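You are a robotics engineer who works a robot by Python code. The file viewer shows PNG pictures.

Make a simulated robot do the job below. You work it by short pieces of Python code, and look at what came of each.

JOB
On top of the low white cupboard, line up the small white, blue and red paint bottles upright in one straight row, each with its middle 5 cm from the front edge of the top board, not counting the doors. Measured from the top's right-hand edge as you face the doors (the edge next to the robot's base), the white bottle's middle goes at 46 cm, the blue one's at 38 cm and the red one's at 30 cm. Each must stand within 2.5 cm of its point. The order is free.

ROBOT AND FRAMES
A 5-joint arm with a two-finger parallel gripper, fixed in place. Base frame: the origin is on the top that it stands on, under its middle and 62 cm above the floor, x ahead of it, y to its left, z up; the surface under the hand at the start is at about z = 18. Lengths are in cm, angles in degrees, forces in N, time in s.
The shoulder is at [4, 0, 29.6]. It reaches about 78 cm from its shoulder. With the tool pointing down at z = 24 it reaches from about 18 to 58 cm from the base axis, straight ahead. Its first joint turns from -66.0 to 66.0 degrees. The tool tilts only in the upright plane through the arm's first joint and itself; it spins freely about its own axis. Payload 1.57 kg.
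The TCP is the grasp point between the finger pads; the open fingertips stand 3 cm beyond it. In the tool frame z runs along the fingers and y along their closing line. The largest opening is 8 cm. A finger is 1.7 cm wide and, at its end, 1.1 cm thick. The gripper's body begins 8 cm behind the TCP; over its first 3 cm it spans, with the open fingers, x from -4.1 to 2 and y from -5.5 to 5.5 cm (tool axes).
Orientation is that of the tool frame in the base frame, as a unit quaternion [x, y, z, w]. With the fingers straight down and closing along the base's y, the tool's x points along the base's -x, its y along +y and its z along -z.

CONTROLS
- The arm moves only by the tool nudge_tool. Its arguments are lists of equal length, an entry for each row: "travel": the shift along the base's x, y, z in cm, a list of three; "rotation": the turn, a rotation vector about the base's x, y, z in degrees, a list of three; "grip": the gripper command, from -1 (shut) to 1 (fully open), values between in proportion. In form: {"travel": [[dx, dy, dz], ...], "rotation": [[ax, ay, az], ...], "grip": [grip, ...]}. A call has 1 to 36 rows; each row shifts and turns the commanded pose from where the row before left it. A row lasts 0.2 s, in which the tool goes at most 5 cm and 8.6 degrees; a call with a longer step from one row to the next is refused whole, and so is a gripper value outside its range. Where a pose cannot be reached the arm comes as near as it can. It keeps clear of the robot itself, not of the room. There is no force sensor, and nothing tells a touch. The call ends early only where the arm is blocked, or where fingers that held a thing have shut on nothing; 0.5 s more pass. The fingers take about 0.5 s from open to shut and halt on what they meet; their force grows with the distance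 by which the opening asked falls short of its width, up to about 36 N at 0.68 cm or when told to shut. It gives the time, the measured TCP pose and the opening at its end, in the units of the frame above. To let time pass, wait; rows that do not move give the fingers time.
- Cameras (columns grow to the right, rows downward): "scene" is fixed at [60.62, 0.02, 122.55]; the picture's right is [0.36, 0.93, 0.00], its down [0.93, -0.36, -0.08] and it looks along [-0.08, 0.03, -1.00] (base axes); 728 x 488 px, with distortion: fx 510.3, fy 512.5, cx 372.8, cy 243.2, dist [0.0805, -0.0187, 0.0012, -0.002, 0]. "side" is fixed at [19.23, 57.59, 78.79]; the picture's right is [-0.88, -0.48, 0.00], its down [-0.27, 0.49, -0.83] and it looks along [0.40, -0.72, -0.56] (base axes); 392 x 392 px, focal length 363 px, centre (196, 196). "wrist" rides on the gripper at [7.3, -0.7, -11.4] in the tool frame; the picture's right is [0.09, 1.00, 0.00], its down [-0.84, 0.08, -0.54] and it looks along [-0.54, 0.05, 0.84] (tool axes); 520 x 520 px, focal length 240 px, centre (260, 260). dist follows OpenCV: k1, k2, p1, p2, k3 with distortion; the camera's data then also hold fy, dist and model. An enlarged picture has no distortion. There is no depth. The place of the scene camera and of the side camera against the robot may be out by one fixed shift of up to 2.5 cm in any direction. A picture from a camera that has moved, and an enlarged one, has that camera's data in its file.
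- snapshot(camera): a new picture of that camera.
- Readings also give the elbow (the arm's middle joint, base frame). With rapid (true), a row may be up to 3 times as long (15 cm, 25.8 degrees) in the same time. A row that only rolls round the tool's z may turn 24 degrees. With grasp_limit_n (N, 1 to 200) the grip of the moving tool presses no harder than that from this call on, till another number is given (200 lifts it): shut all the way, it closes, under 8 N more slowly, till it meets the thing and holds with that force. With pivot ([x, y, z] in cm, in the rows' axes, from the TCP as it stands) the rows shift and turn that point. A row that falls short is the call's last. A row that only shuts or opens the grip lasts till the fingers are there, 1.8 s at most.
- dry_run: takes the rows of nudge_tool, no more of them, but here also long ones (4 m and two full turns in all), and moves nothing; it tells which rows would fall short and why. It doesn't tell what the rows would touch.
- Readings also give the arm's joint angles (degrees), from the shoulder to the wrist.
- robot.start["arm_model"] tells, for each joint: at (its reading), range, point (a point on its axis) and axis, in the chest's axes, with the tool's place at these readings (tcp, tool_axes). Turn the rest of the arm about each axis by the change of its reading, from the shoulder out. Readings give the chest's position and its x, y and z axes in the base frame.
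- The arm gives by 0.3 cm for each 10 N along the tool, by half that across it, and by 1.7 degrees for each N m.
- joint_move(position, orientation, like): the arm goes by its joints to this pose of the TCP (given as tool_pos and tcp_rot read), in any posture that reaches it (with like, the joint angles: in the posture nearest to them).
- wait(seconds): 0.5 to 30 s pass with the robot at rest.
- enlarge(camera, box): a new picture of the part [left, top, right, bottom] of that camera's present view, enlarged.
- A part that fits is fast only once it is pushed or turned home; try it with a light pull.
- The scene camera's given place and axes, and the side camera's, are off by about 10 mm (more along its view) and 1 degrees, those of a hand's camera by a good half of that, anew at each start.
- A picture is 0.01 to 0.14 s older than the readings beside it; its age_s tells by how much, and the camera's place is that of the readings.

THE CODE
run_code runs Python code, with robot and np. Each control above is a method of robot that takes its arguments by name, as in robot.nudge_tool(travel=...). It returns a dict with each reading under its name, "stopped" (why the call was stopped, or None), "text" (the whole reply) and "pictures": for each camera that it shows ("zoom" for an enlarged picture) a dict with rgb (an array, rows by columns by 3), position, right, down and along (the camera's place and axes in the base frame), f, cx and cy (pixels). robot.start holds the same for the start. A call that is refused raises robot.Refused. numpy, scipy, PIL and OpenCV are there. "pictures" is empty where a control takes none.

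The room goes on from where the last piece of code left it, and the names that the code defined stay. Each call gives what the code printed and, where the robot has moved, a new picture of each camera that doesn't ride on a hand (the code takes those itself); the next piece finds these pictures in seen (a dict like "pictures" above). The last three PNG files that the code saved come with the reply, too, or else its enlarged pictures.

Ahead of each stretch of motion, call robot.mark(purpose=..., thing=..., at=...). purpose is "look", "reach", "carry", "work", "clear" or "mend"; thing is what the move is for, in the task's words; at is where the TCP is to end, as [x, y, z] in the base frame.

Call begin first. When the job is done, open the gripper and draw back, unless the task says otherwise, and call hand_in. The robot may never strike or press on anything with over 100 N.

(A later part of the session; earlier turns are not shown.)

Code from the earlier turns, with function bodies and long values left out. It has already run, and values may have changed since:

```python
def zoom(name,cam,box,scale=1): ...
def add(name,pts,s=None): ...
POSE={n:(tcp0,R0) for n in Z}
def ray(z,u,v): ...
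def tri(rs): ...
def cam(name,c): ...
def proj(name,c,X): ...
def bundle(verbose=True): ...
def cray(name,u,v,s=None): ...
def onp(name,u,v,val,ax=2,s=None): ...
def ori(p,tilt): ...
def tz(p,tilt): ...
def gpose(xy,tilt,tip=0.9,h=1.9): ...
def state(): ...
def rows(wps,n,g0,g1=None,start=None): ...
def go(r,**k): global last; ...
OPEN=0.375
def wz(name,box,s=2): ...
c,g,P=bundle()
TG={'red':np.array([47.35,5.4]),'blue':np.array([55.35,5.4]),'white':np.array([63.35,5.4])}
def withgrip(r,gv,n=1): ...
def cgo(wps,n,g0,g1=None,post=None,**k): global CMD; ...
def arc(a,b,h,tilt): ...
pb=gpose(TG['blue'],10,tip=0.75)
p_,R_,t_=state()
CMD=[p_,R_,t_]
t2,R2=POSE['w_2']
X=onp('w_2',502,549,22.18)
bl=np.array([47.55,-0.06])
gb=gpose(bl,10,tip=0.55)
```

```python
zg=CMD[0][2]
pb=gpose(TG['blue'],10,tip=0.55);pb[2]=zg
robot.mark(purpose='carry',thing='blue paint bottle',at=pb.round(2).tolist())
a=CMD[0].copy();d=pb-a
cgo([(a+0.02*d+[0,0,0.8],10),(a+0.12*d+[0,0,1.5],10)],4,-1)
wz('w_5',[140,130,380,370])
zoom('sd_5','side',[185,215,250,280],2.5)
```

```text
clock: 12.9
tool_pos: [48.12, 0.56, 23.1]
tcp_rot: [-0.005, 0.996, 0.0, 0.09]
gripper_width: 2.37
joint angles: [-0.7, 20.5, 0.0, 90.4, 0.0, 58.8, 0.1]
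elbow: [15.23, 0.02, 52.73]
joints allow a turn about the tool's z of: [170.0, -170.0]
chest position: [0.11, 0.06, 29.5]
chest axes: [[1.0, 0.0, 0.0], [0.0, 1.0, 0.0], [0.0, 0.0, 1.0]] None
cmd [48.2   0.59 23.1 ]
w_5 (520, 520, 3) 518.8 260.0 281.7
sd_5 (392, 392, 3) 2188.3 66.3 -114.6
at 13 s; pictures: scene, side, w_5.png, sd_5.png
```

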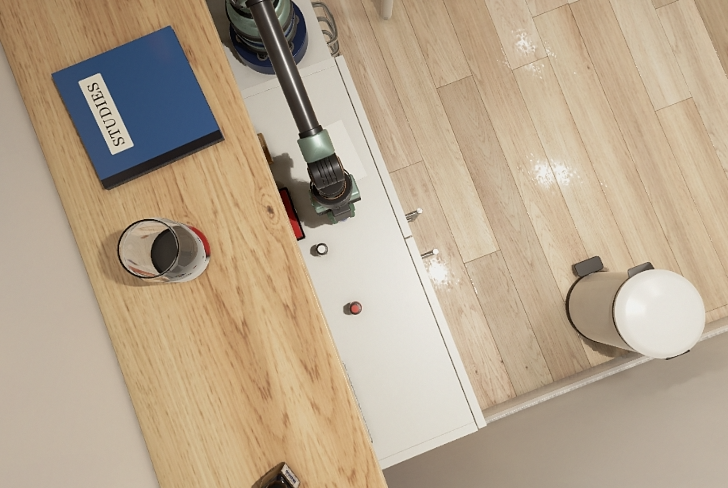

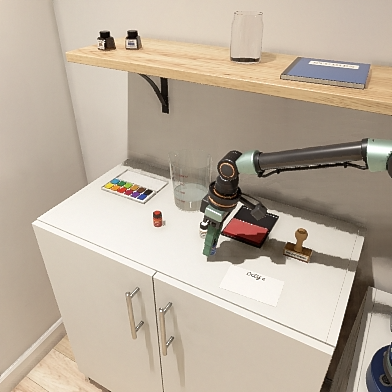

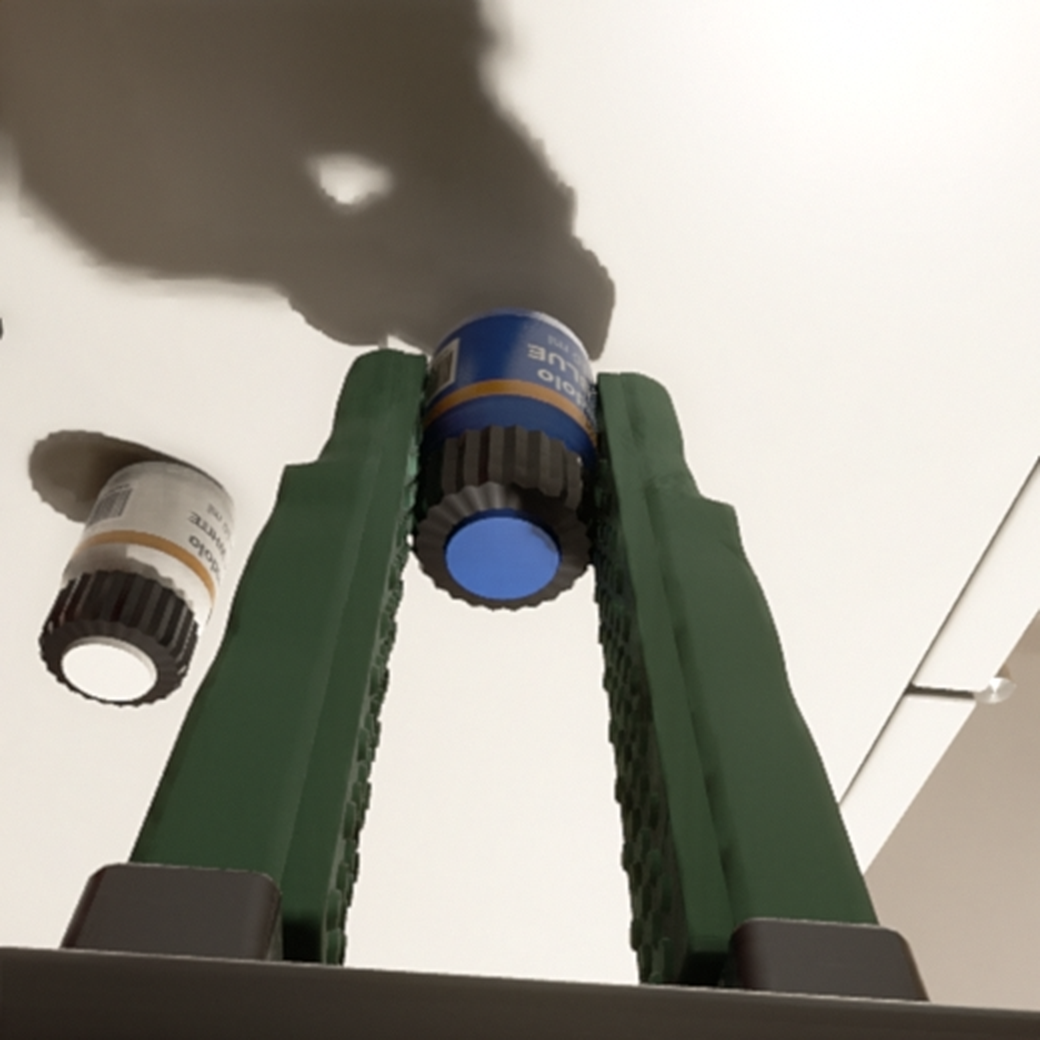

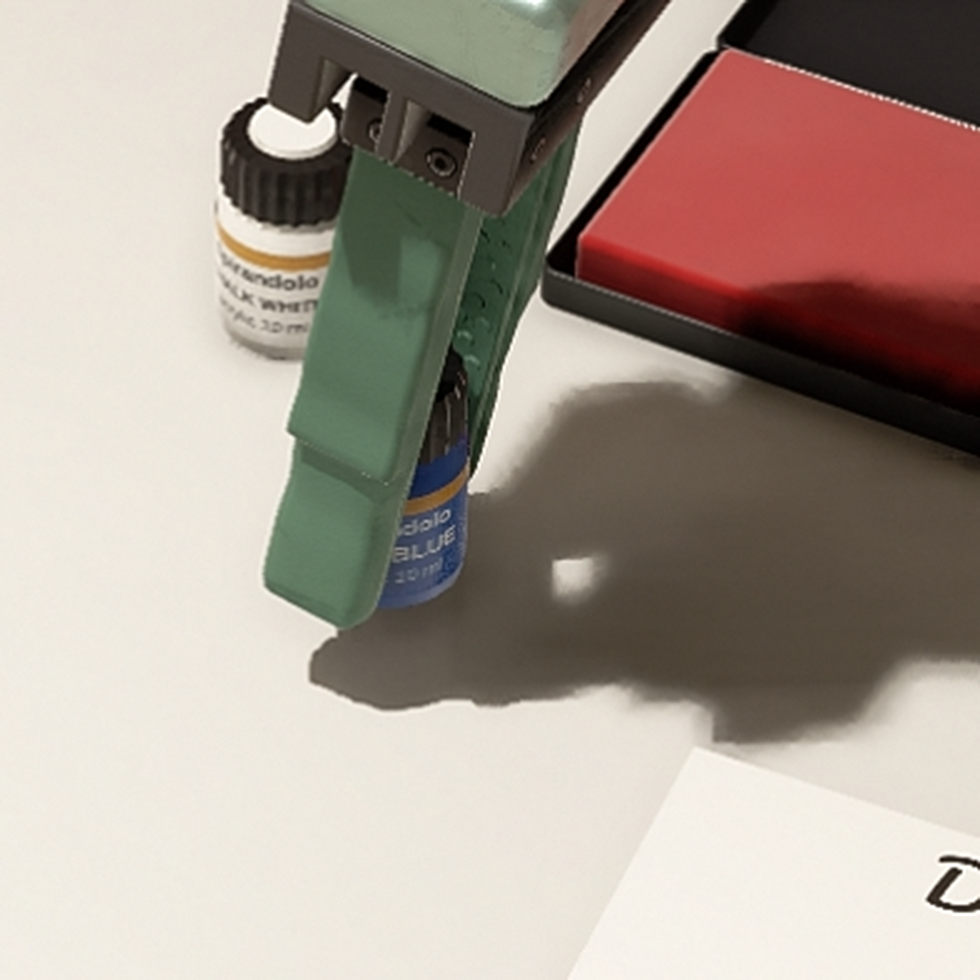

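```python
cgo([(a+0.75*d+[0,0,1.6],10),(a+0.98*d+[0,0,0.8],10),(pb-[0,0,0.03],10)],9,-1)
wz('w_6',[140,130,380,370])
zoom('sd_6','side',[140,205,220,285],2.5)
```

```text
clock: 15.2
tool_pos: [55.12, 5.4, 21.62]
tcp_rot: [-0.047, 0.995, 0.004, 0.088]
gripper_width: 2.37
joint angles: [-5.6, 38.1, 0.0, 67.1, 0.0, 64.7, 0.2]
elbow: [21.79, 2.17, 48.26]
joints allow a turn about the tool's z of: [170.0, -170.0]
chest position: [0.11, 0.06, 29.5]
chest axes: [[1.0, 0.0, 0.0], [0.0, 1.0, 0.0], [0.0, 0.0, 1.0]] None
cmd [55.07  5.37 21.57]
w_6 (520, 520, 3) 518.8 260.0 281.7
sd_6 (392, 392, 3) 1778.0 274.4 -44.1
at 15 s; pictures: scene, side, w_6.png, sd_6.png
```

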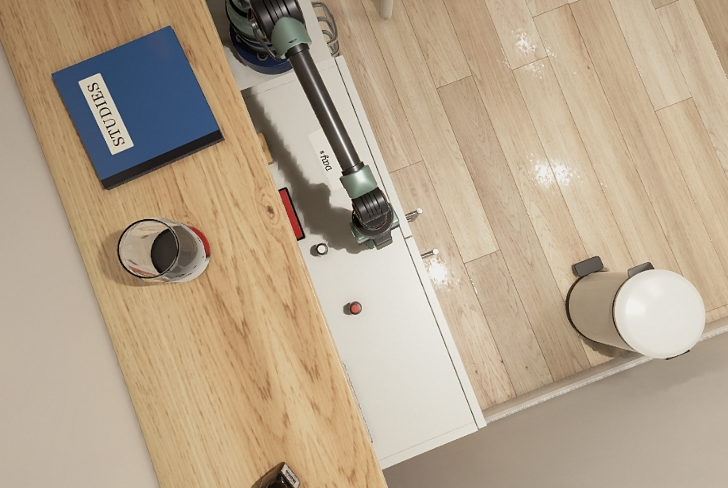

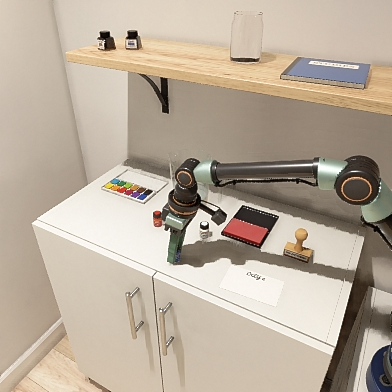

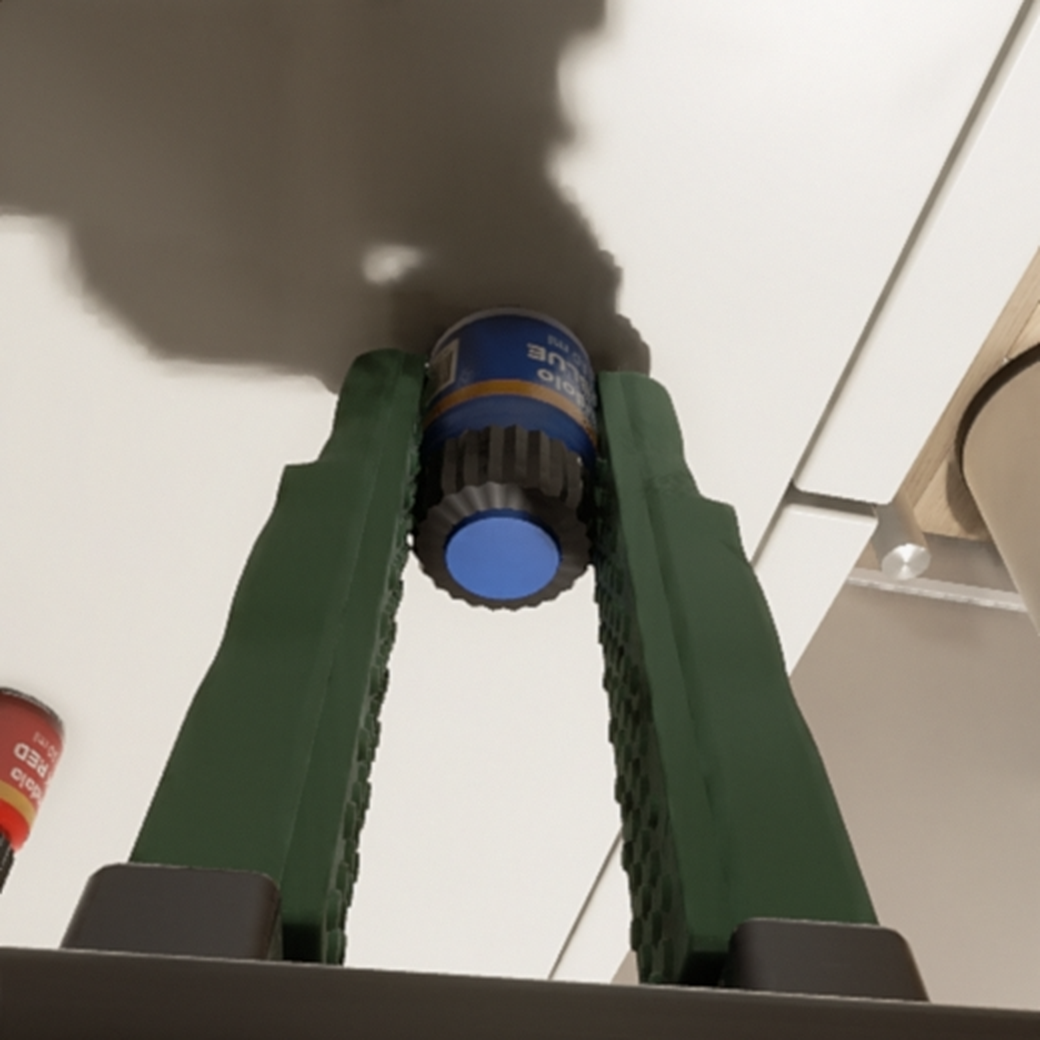

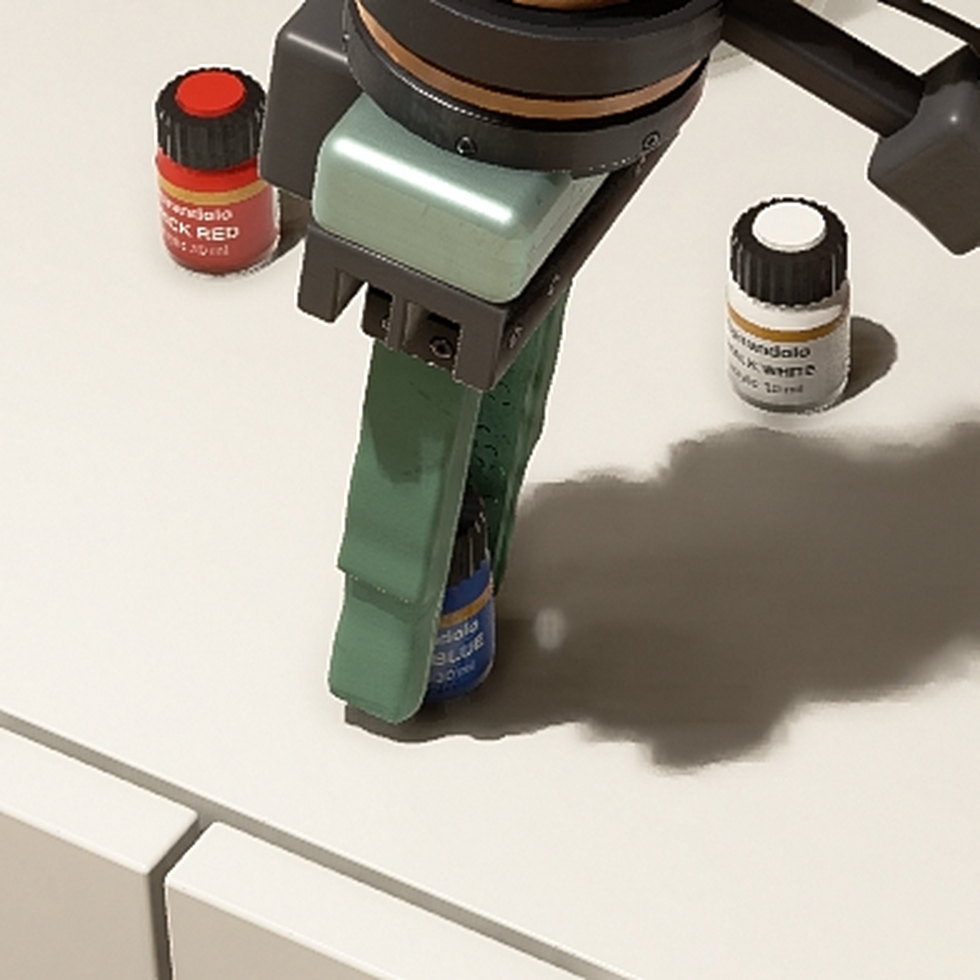

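```python
zoom('sc_el','scene',[190,0,340,100],1.5)
zoom('sd_el','side',[262,70,392,220],2.5)
print(tri([cray('sc_all',326,207),cray('sd_all',702,195)]))
for z in (58,58.5,59): print(z,onp('sc_all',300,0,z).round(1),onp('sc_all',400,272,z).round(1),onp('sd_all',165,131,z).round(1),onp('sd_all',640,205,z).round(1))
print('underside',onp('sd_all',168,153,-5.8,1),onp('sd_all',640,229,-5.8,1))
```

```text
sc_el (485, 728, 3) 2516.4 886.0 1176.8
sd_el (392, 392, 3) 948.3 -120.2 329.3
[39.71055009 -9.60863185 59.35739424]
58 [21.9 -5.7 58. ] [46.6 -6.  58. ] [ 96.2 -10.4  58. ] [44.4 -9.5 58. ]
58.5 [22.2 -5.7 58.5] [46.7 -6.  58.5] [94.4 -8.8 58.5] [43.9 -7.9 58.5]
59 [22.5 -5.6 59. ] [46.8 -5.9 59. ] [92.6 -7.1 59. ] [43.3 -6.3 59. ]
underside [91.31480554 -5.8        57.37342746] [42.94126949 -5.8        57.38588752]
at 15 s; pictures: sc_el.png, sd_el.png
```

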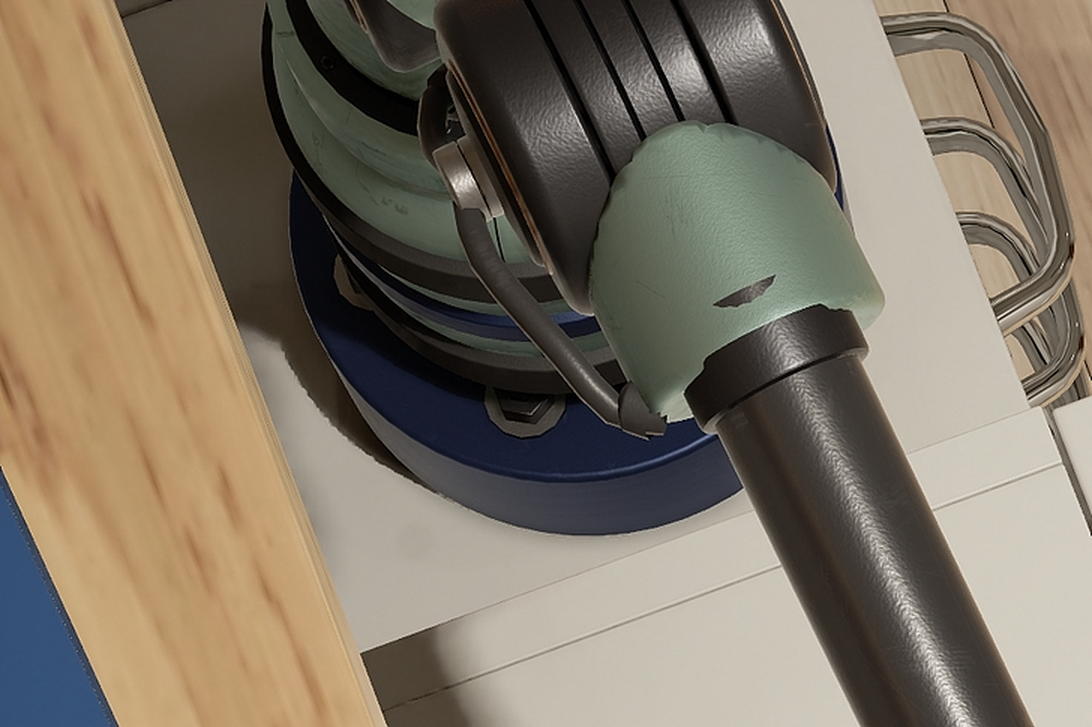

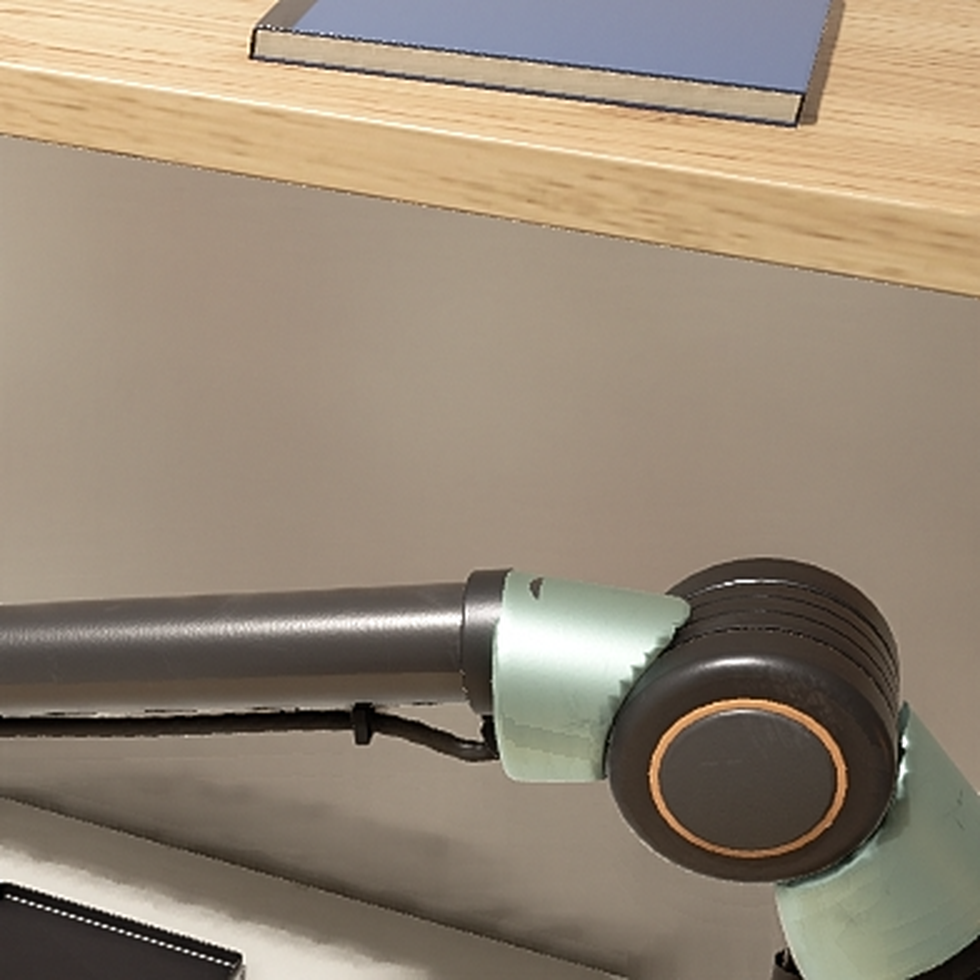

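```python
def release_and_reach(name,nxt,gp,tilt,mid=None,n=13):
    global CMD
    p0,_,t0=CMD
    up=p0+[0,0,4.9]-0.8*np.r_[p0[:2]/np.linalg.norm(p0[:2]),0]
    wps=[((p0+up)/2,t0),(up,t0),((up+gp)/2*[1,1,0]+[0,0,up[2]+0.7],(t0+tilt)/2),(gp+[0,0,4.4],tilt-1),(gp+[0,0,2],tilt),(gp,tilt)]
    r=rows(wps,n,OPEN,start=tuple(CMD))
    cum=np.cumsum(r['travel'],axis=0);k=int(np.argmax(cum[:,2]>4.2))+1
    return wps,r,k,p0+cum
gw=gpose(P['white'][:2],20,tip=0.65)
p0=CMD[0].copy();up=p0+[-0.5,-0.05,4.7]
robot.mark(purpose='clear',thing='blue paint bottle',at=up.round(2).tolist())
r=rows([(up,10)],4,OPEN,start=tuple(CMD))
r={'travel':[[0,0,0]]+r['travel'],'rotation':[[0,0,0]]+r['rotation'],'grip':[OPEN]+r['grip']}
o=go(r);CMD=[up,ori(up,10),10]
if o['stopped'] is None:
    robot.mark(purpose='reach',thing='white paint bottle',at=gw.round(2).tolist())
    cgo([(0.3*up+0.7*(gw+[0,0,5.3]),16),(gw+[0,0.1,4.0],19),(gw+[0,0,2],20),(gw,20)],11,OPEN)
wz('w_7',[140,130,380,370])
zoom('sd_7','side',[150,190,250,290],2.5)
print(proj('w_7',c,P['white'])*2)
```

```text
clock: 16.8
tool_pos: [54.49, 5.31, 26.3]
tcp_rot: [-0.047, 0.995, 0.004, 0.089]
gripper_width: 5.44
joint angles: [-5.6, 34.7, 0.0, 63.6, 0.0, 71.6, 0.2]
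elbow: [20.33, 1.85, 49.51]
joints allow a turn about the tool's z of: [170.0, -170.0]
chest position: [0.11, 0.06, 29.5]
chest axes: [[1.0, 0.0, 0.0], [0.0, 1.0, 0.0], [0.0, 0.0, 1.0]] None
clock: 19.4
tool_pos: [52.86, -5.61, 21.43]
tcp_rot: [0.051, 0.984, -0.008, 0.171]
gripper_width: 5.44
joint angles: [6.0, 25.5, 0.0, 88.5, 0.0, 46.2, 0.0]
elbow: [17.3, -1.55, 51.89]
joints allow a turn about the tool's z of: [170.0, -170.0]
chest position: [0.11, 0.06, 29.5]
chest axes: [[1.0, 0.0, 0.0], [0.0, 1.0, 0.0], [0.0, 0.0, 1.0]] None
cmd [52.87 -5.56 21.57]
w_7 (520, 520, 3) 518.8 260.0 281.7
sd_7 (392, 392, 3) 1422.4 180.3 23.5
[499.635146   574.19541625]
at 19 s; pictures: scene, side, w_7.png, sd_7.png
```

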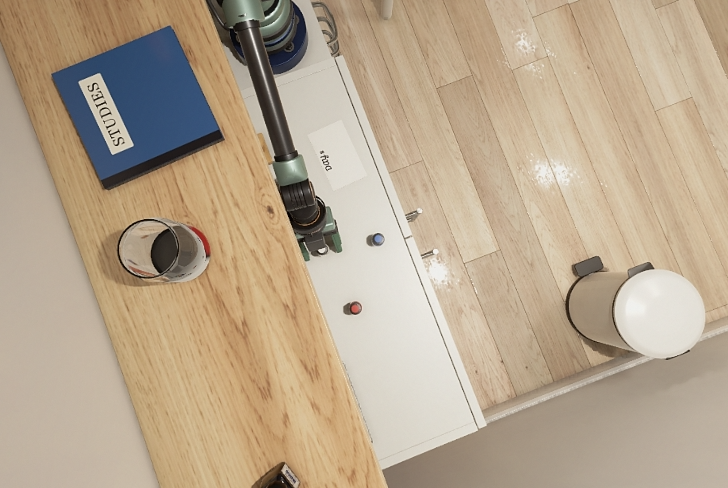

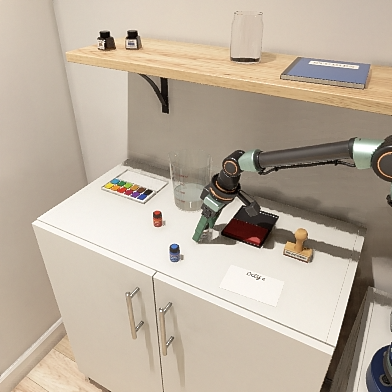

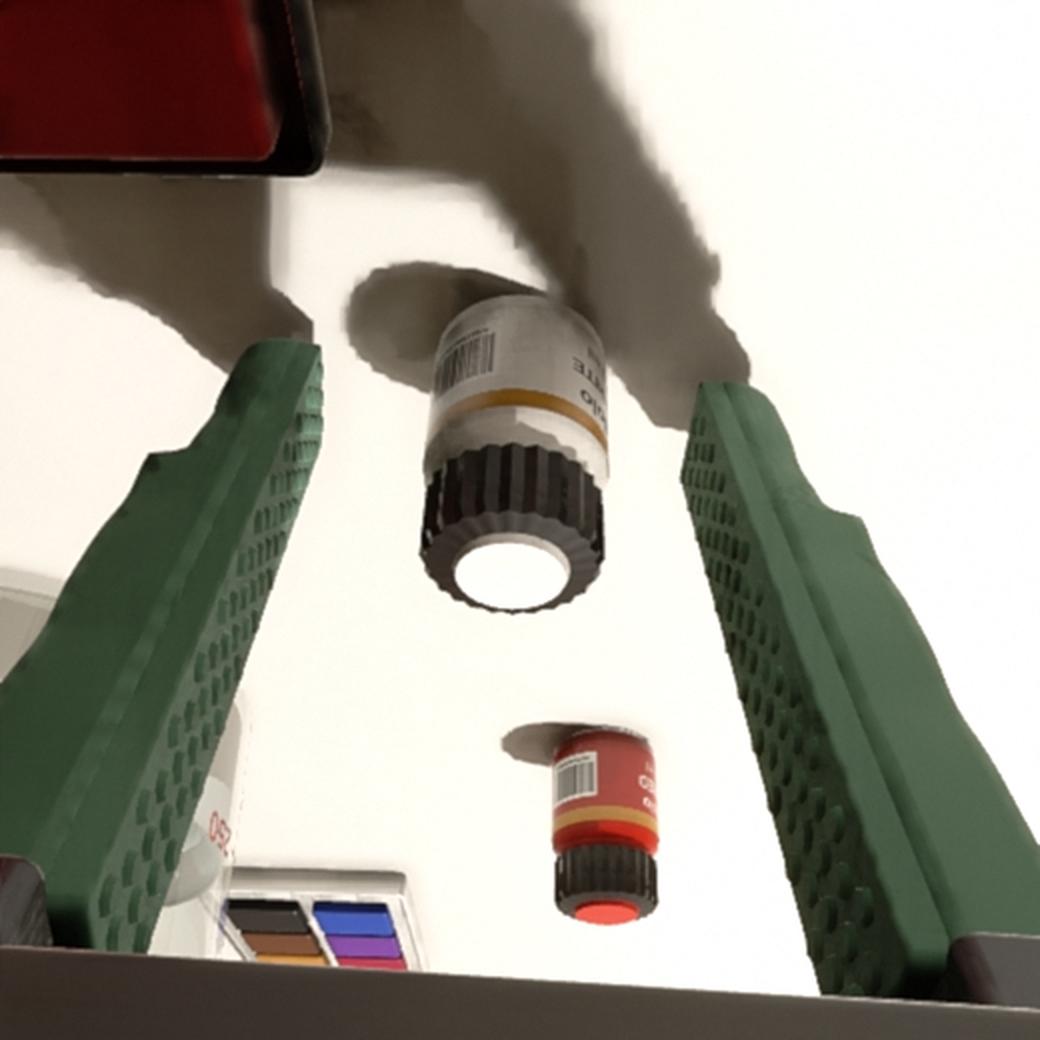

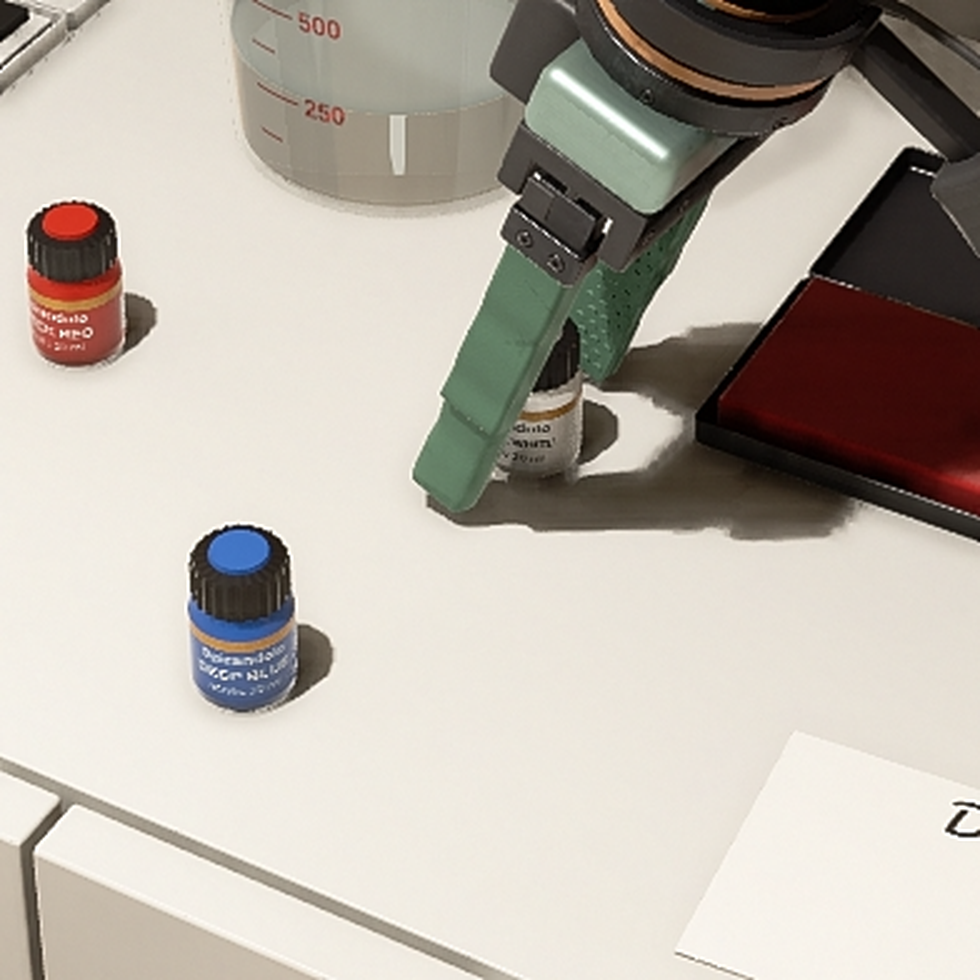

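```python
o=go(dict(travel=[[0,0,0]],rotation=[[0,0,0]],grip=[-1]))
wz('w_8a',[140,130,380,370])
if 2.2<o['gripper_width']<2.6:
    pw=gpose(TG['white'],20,tip=0.65);pw[2]=CMD[0][2]-0.05
    robot.mark(purpose='carry',thing='white paint bottle',at=pw.round(2).tolist())
    a=CMD[0].copy();d=pw-a
    cgo([(a+0.02*d+[0,0,1.0],20),(a+0.2*d+[0,0,1.8],20),(a+0.8*d+[0,0,1.8],20),(a+0.985*d+[0,0,0.9],20),(pw,20)],15,-1)
wz('w_8',[140,130,380,370])
zoom('sd_8','side',[110,190,210,290],2.5)
```

```text
clock: 20.6
tool_pos: [52.86, -5.6, 21.44]
tcp_rot: [0.051, 0.984, -0.008, 0.171]
gripper_width: 2.42
joint angles: [6.0, 25.5, 0.0, 88.5, 0.0, 46.2, 0.0]
elbow: [17.3, -1.55, 51.89]
joints allow a turn about the tool's z of: [170.0, -170.0]
chest position: [0.11, 0.06, 29.5]
chest axes: [[1.0, 0.0, 0.0], [0.0, 1.0, 0.0], [0.0, 0.0, 1.0]] None
w_8a (520, 520, 3) 518.8 260.0 281.7
clock: 24.0
tool_pos: [62.55, 5.44, 21.53]
tcp_rot: [-0.043, 0.984, 0.008, 0.174]
gripper_width: 2.41
joint angles: [-4.9, 50.0, 0.0, 49.6, 0.0, 60.3, 0.0]
elbow: [25.35, 2.28, 44.05]
joints allow a turn about the tool's z of: [170.0, -170.0]
chest position: [0.11, 0.06, 29.5]
chest axes: [[1.0, 0.0, 0.0], [0.0, 1.0, 0.0], [0.0, 0.0, 1.0]] None
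cmd [62.78  5.35 21.52]
w_8 (520, 520, 3) 518.8 260.0 281.7
sd_8 (392, 392, 3) 1422.4 337.1 23.5
at 24 s; pictures: scene, side, w_8a.png, w_8.png, sd_8.png
```

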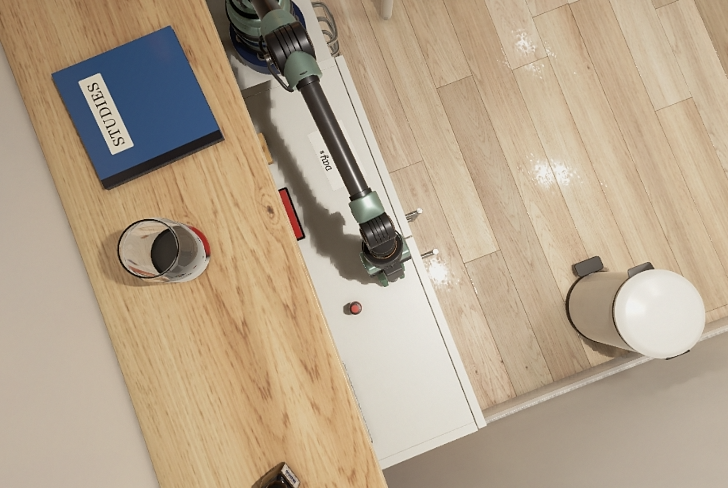

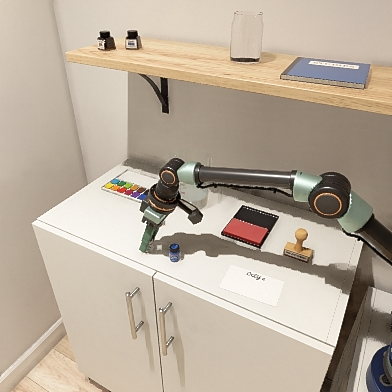

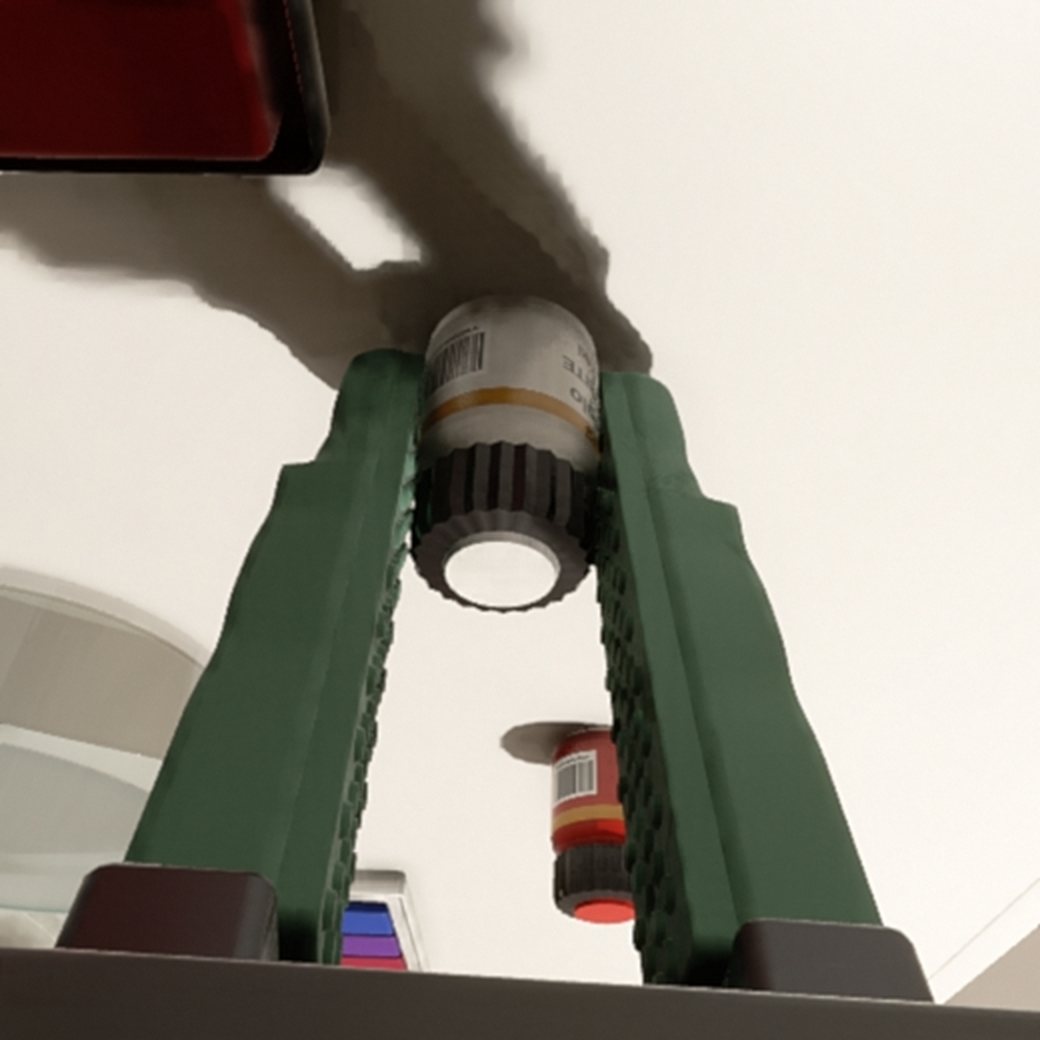

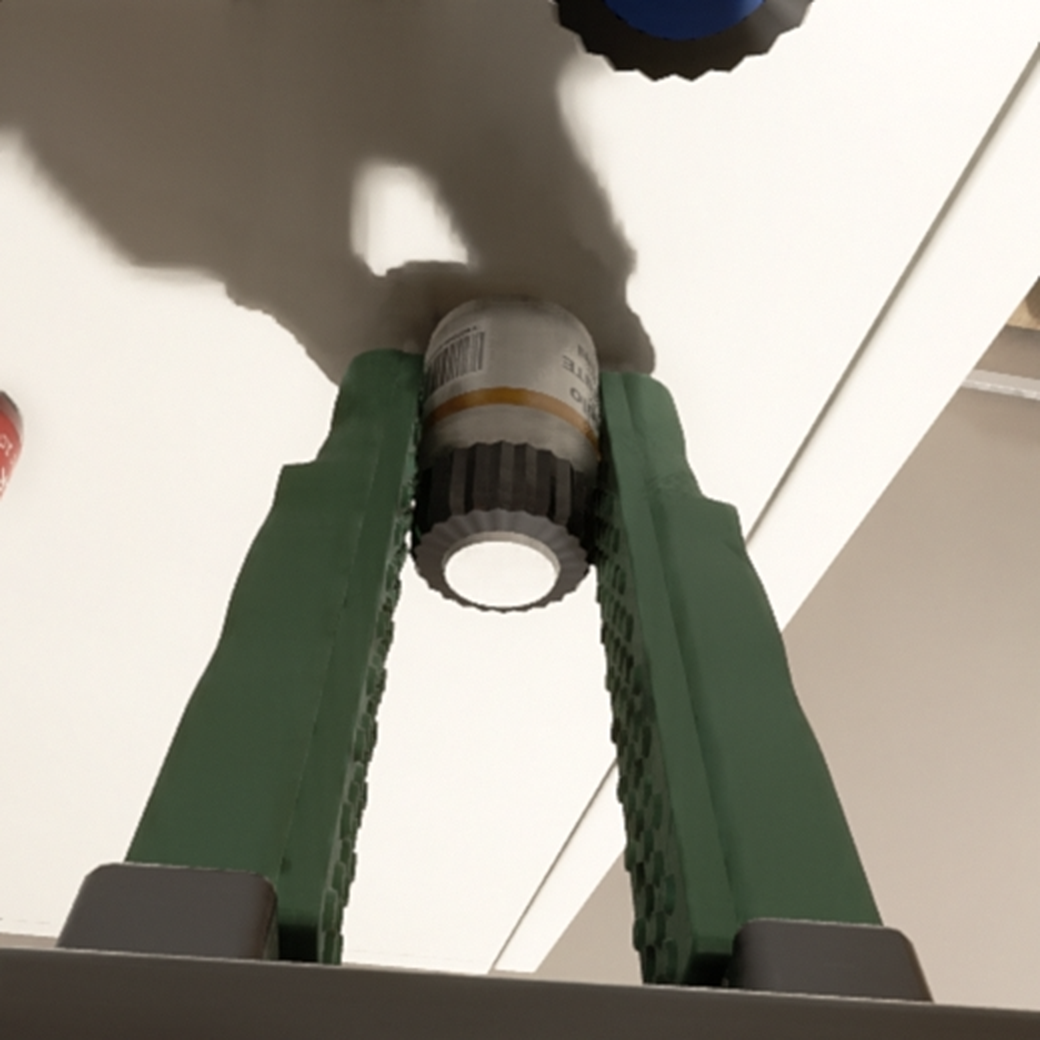

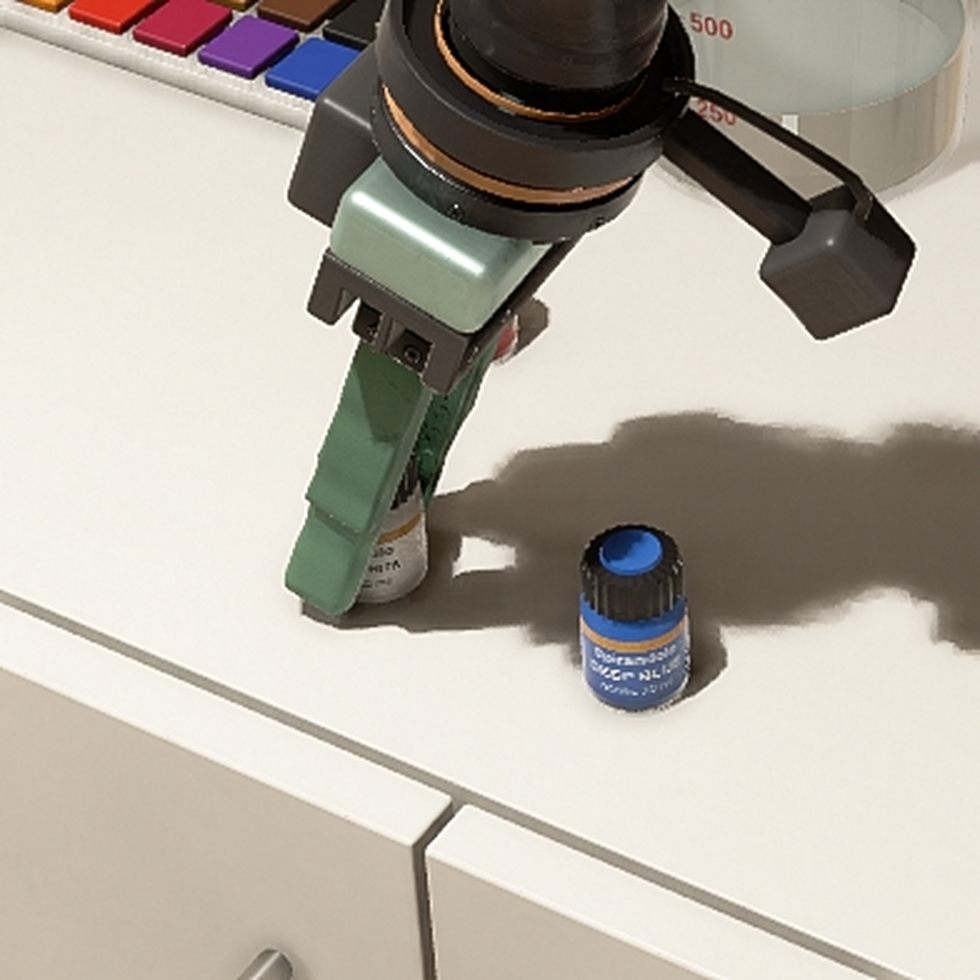

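```python
add('w_7',dict(white=(512,574),red=(606,912)))
add('w_5',dict(white=(108,671)))
add('w_6',dict(h2=(906,562)))
c,g,P=bundle(False);print(P['red'],P['cR'],P['cL'],g)
print('jug base',onp('sd_jug',402,805,18.1),onp('sd_jug',235,700,18.1),onp('sd_jug',572,700,18.1))
def release(thing,up,n=4,tilt=None):
    global CMD
    t=CMD[2] if tilt is None else tilt
    robot.mark(purpose='clear',thing=thing,at=up.round(2).tolist())
    r=rows([(up,t)],n,OPEN,start=tuple(CMD))
    r={'travel':[[0,0,0]]+r['travel'],'rotation':[[0,0,0]]+r['rotation'],'grip':[OPEN]+r['grip']}
    o=go(r);CMD=[up,ori(up,t),t];return o
gr=gpose(P['red'][:2]+[0.1,0],26,tip=0.75)
assert np.linalg.norm(P['red'][:2]-[66.5,-3.67])<0.5
o=release('white paint bottle',CMD[0]+[-0.5,-0.05,4.8])
if o['stopped'] is None:
    up=CMD[0].copy()
    robot.mark(purpose='reach',thing='red paint bottle',at=gr.round(2).tolist())
    cgo([(0.3*up+0.7*(gr+[-1.2,0,5.2]),24),(gr+[-0.9,0.15,4.0],26),(gr+[-0.4,0,2],26),(gr,26)],11,OPEN)
wz('w_9',[140,130,380,370])
zoom('sd_9','side',[120,160,230,270],2.5)
print(proj('w_9',c,P['red'])*2)
```

```text
[66.44687764 -3.53304513 22.18400902] [17.11919101 10.48558582 18.11346338] [97.20846636 10.47131242 18.11683531] [18.11907432  4.0633666   0.81631949  2.82775062]
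jug base [ 61.52836369 -12.76644304  18.1       ] [ 68.55711174 -14.92708965  18.1       ] [ 59.69395487 -19.82567188  18.1       ]
clock: 25.7
tool_pos: [62.29, 5.28, 26.38]
tcp_rot: [-0.043, 0.984, 0.008, 0.175]
gripper_width: 5.52
joint angles: [-4.9, 48.2, 0.0, 43.5, 0.0, 68.2, -0.1]
elbow: [24.76, 2.1, 44.87]
joints allow a turn about the tool's z of: [170.0, -170.0]
chest position: [0.11, 0.06, 29.5]
chest axes: [[1.0, 0.0, 0.0], [0.0, 1.0, 0.0], [0.0, 0.0, 1.0]] None
clock: 28.2
tool_pos: [65.88, -3.58, 21.42]
tcp_rot: [0.026, 0.974, -0.006, 0.226]
gripper_width: 5.52
joint angles: [3.1, 53.8, 0.0, 44.8, 0.0, 55.4, 0.0]
elbow: [26.04, -1.15, 42.95]
joints allow a turn about the tool's z of: [170.0, -170.0]
chest position: [0.11, 0.06, 29.5]
chest axes: [[1.0, 0.0, 0.0], [0.0, 1.0, 0.0], [0.0, 0.0, 1.0]] None
cmd [65.79 -3.49 21.55]
w_9 (520, 520, 3) 518.8 260.0 281.7
sd_9 (392, 392, 3) 1293.1 270.8 128.3
[504.09454806 566.11478531]
at 28 s; pictures: scene, side, w_9.png, sd_9.png
```

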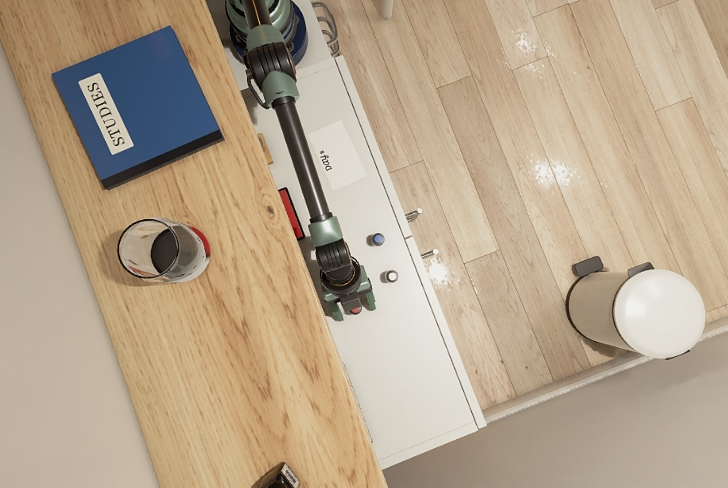

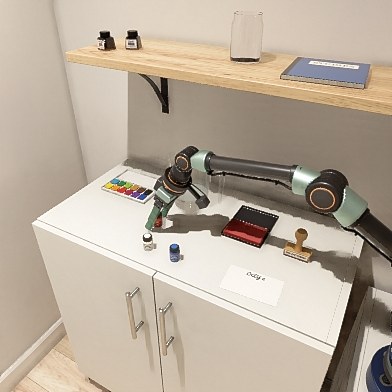

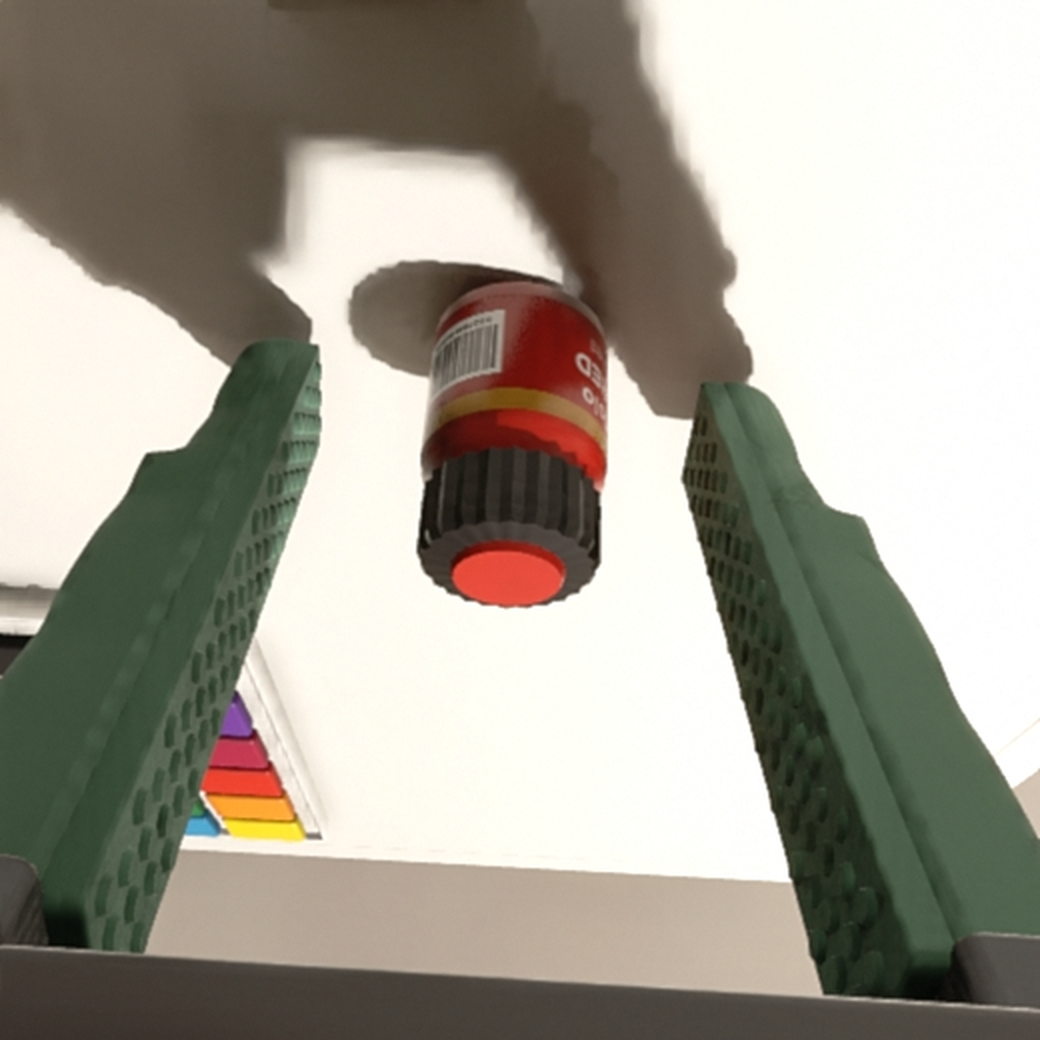

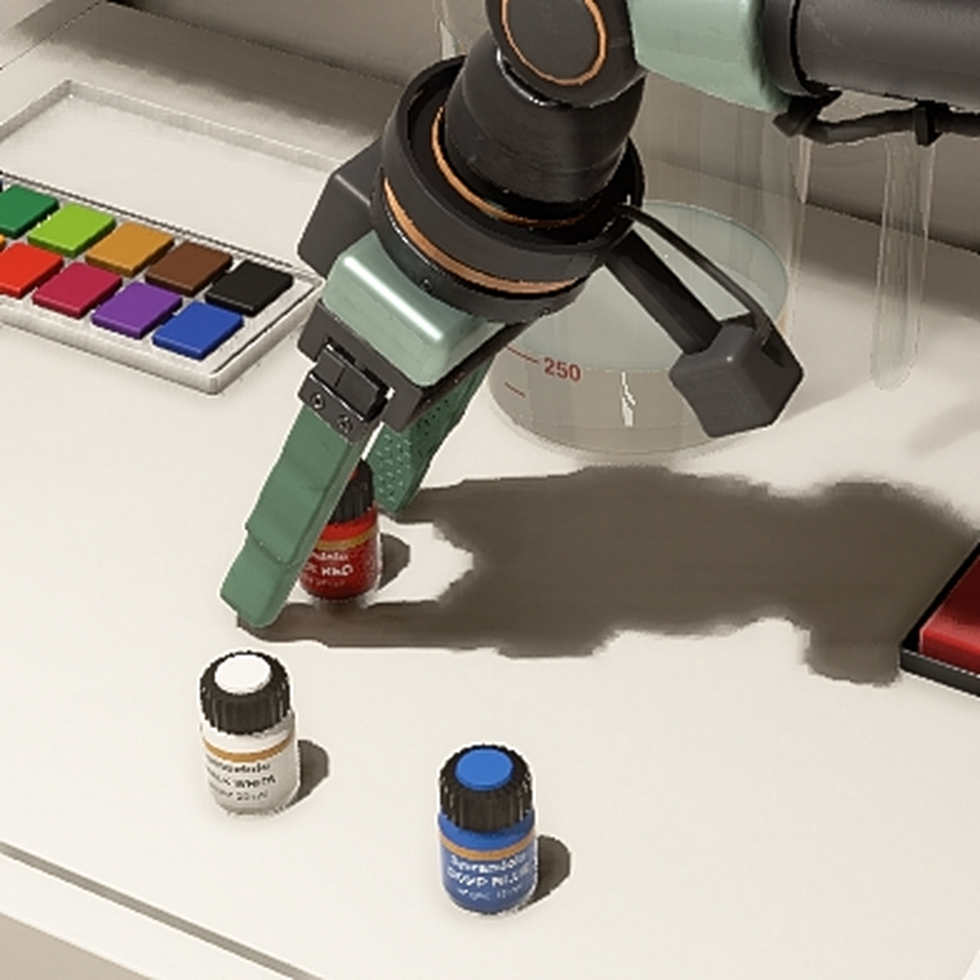

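```python
o=go(dict(travel=[[0,0,0]],rotation=[[0,0,0]],grip=[-1]))
wz('w_10a',[140,130,380,370])
if 2.2<o['gripper_width']<2.6:
    pr=gpose(np.array([47.25,5.43]),26,tip=0.75);pr[2]=CMD[0][2]-0.08
    robot.mark(purpose='carry',thing='red paint bottle',at=pr.round(2).tolist())
    a=CMD[0].copy();h=a[2]+1.9
    cgo([(a+[-0.4,0.03,1.0],26),(np.array([62.5,-3.1,h]),26),(np.array([54.5,-1.6,h]),26),(np.array([49.3,1.2,h]),26),(np.array([47.2,4.1,h-0.3]),26),(pr+[0.05,-0.15,0.8],26),(pr,26)],19,-1)
wz('w_10',[140,130,380,370])
zoom('sd_10','side',[135,195,245,305],2.5)
```

```text
clock: 29.7
tool_pos: [65.87, -3.56, 21.44]
tcp_rot: [0.026, 0.974, -0.006, 0.226]
gripper_width: 2.43
joint angles: [3.1, 53.7, 0.0, 44.9, 0.0, 55.3, 0.0]
elbow: [26.1, -1.54, 42.89]
joints allow a turn about the tool's z of: [170.0, -170.0]
chest position: [0.11, 0.06, 29.5]
chest axes: [[1.0, 0.0, 0.0], [0.0, 1.0, 0.0], [0.0, 0.0, 1.0]] None
w_10a (520, 520, 3) 518.8 260.0 281.7
clock: 33.9
tool_pos: [46.47, 5.37, 21.35]
tcp_rot: [-0.057, 0.972, 0.012, 0.226]
gripper_width: 2.43
joint angles: [-6.6, 8.9, 0.0, 112.8, 0.0, 32.2, -0.1]
elbow: [9.89, 1.12, 54.41]
joints allow a turn about the tool's z of: [170.0, -170.0]
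chest position: [0.11, 0.06, 29.5]
chest axes: [[1.0, 0.0, 0.0], [0.0, 1.0, 0.0], [0.0, 0.0, 1.0]] None
cmd [46.5   5.34 21.47]
w_10 (520, 520, 3) 518.8 260.0 281.7
sd_10 (392, 392, 3) 1293.1 217.4 3.6
at 34 s; pictures: scene, side, w_10a.png, w_10.png, sd_10.png
```

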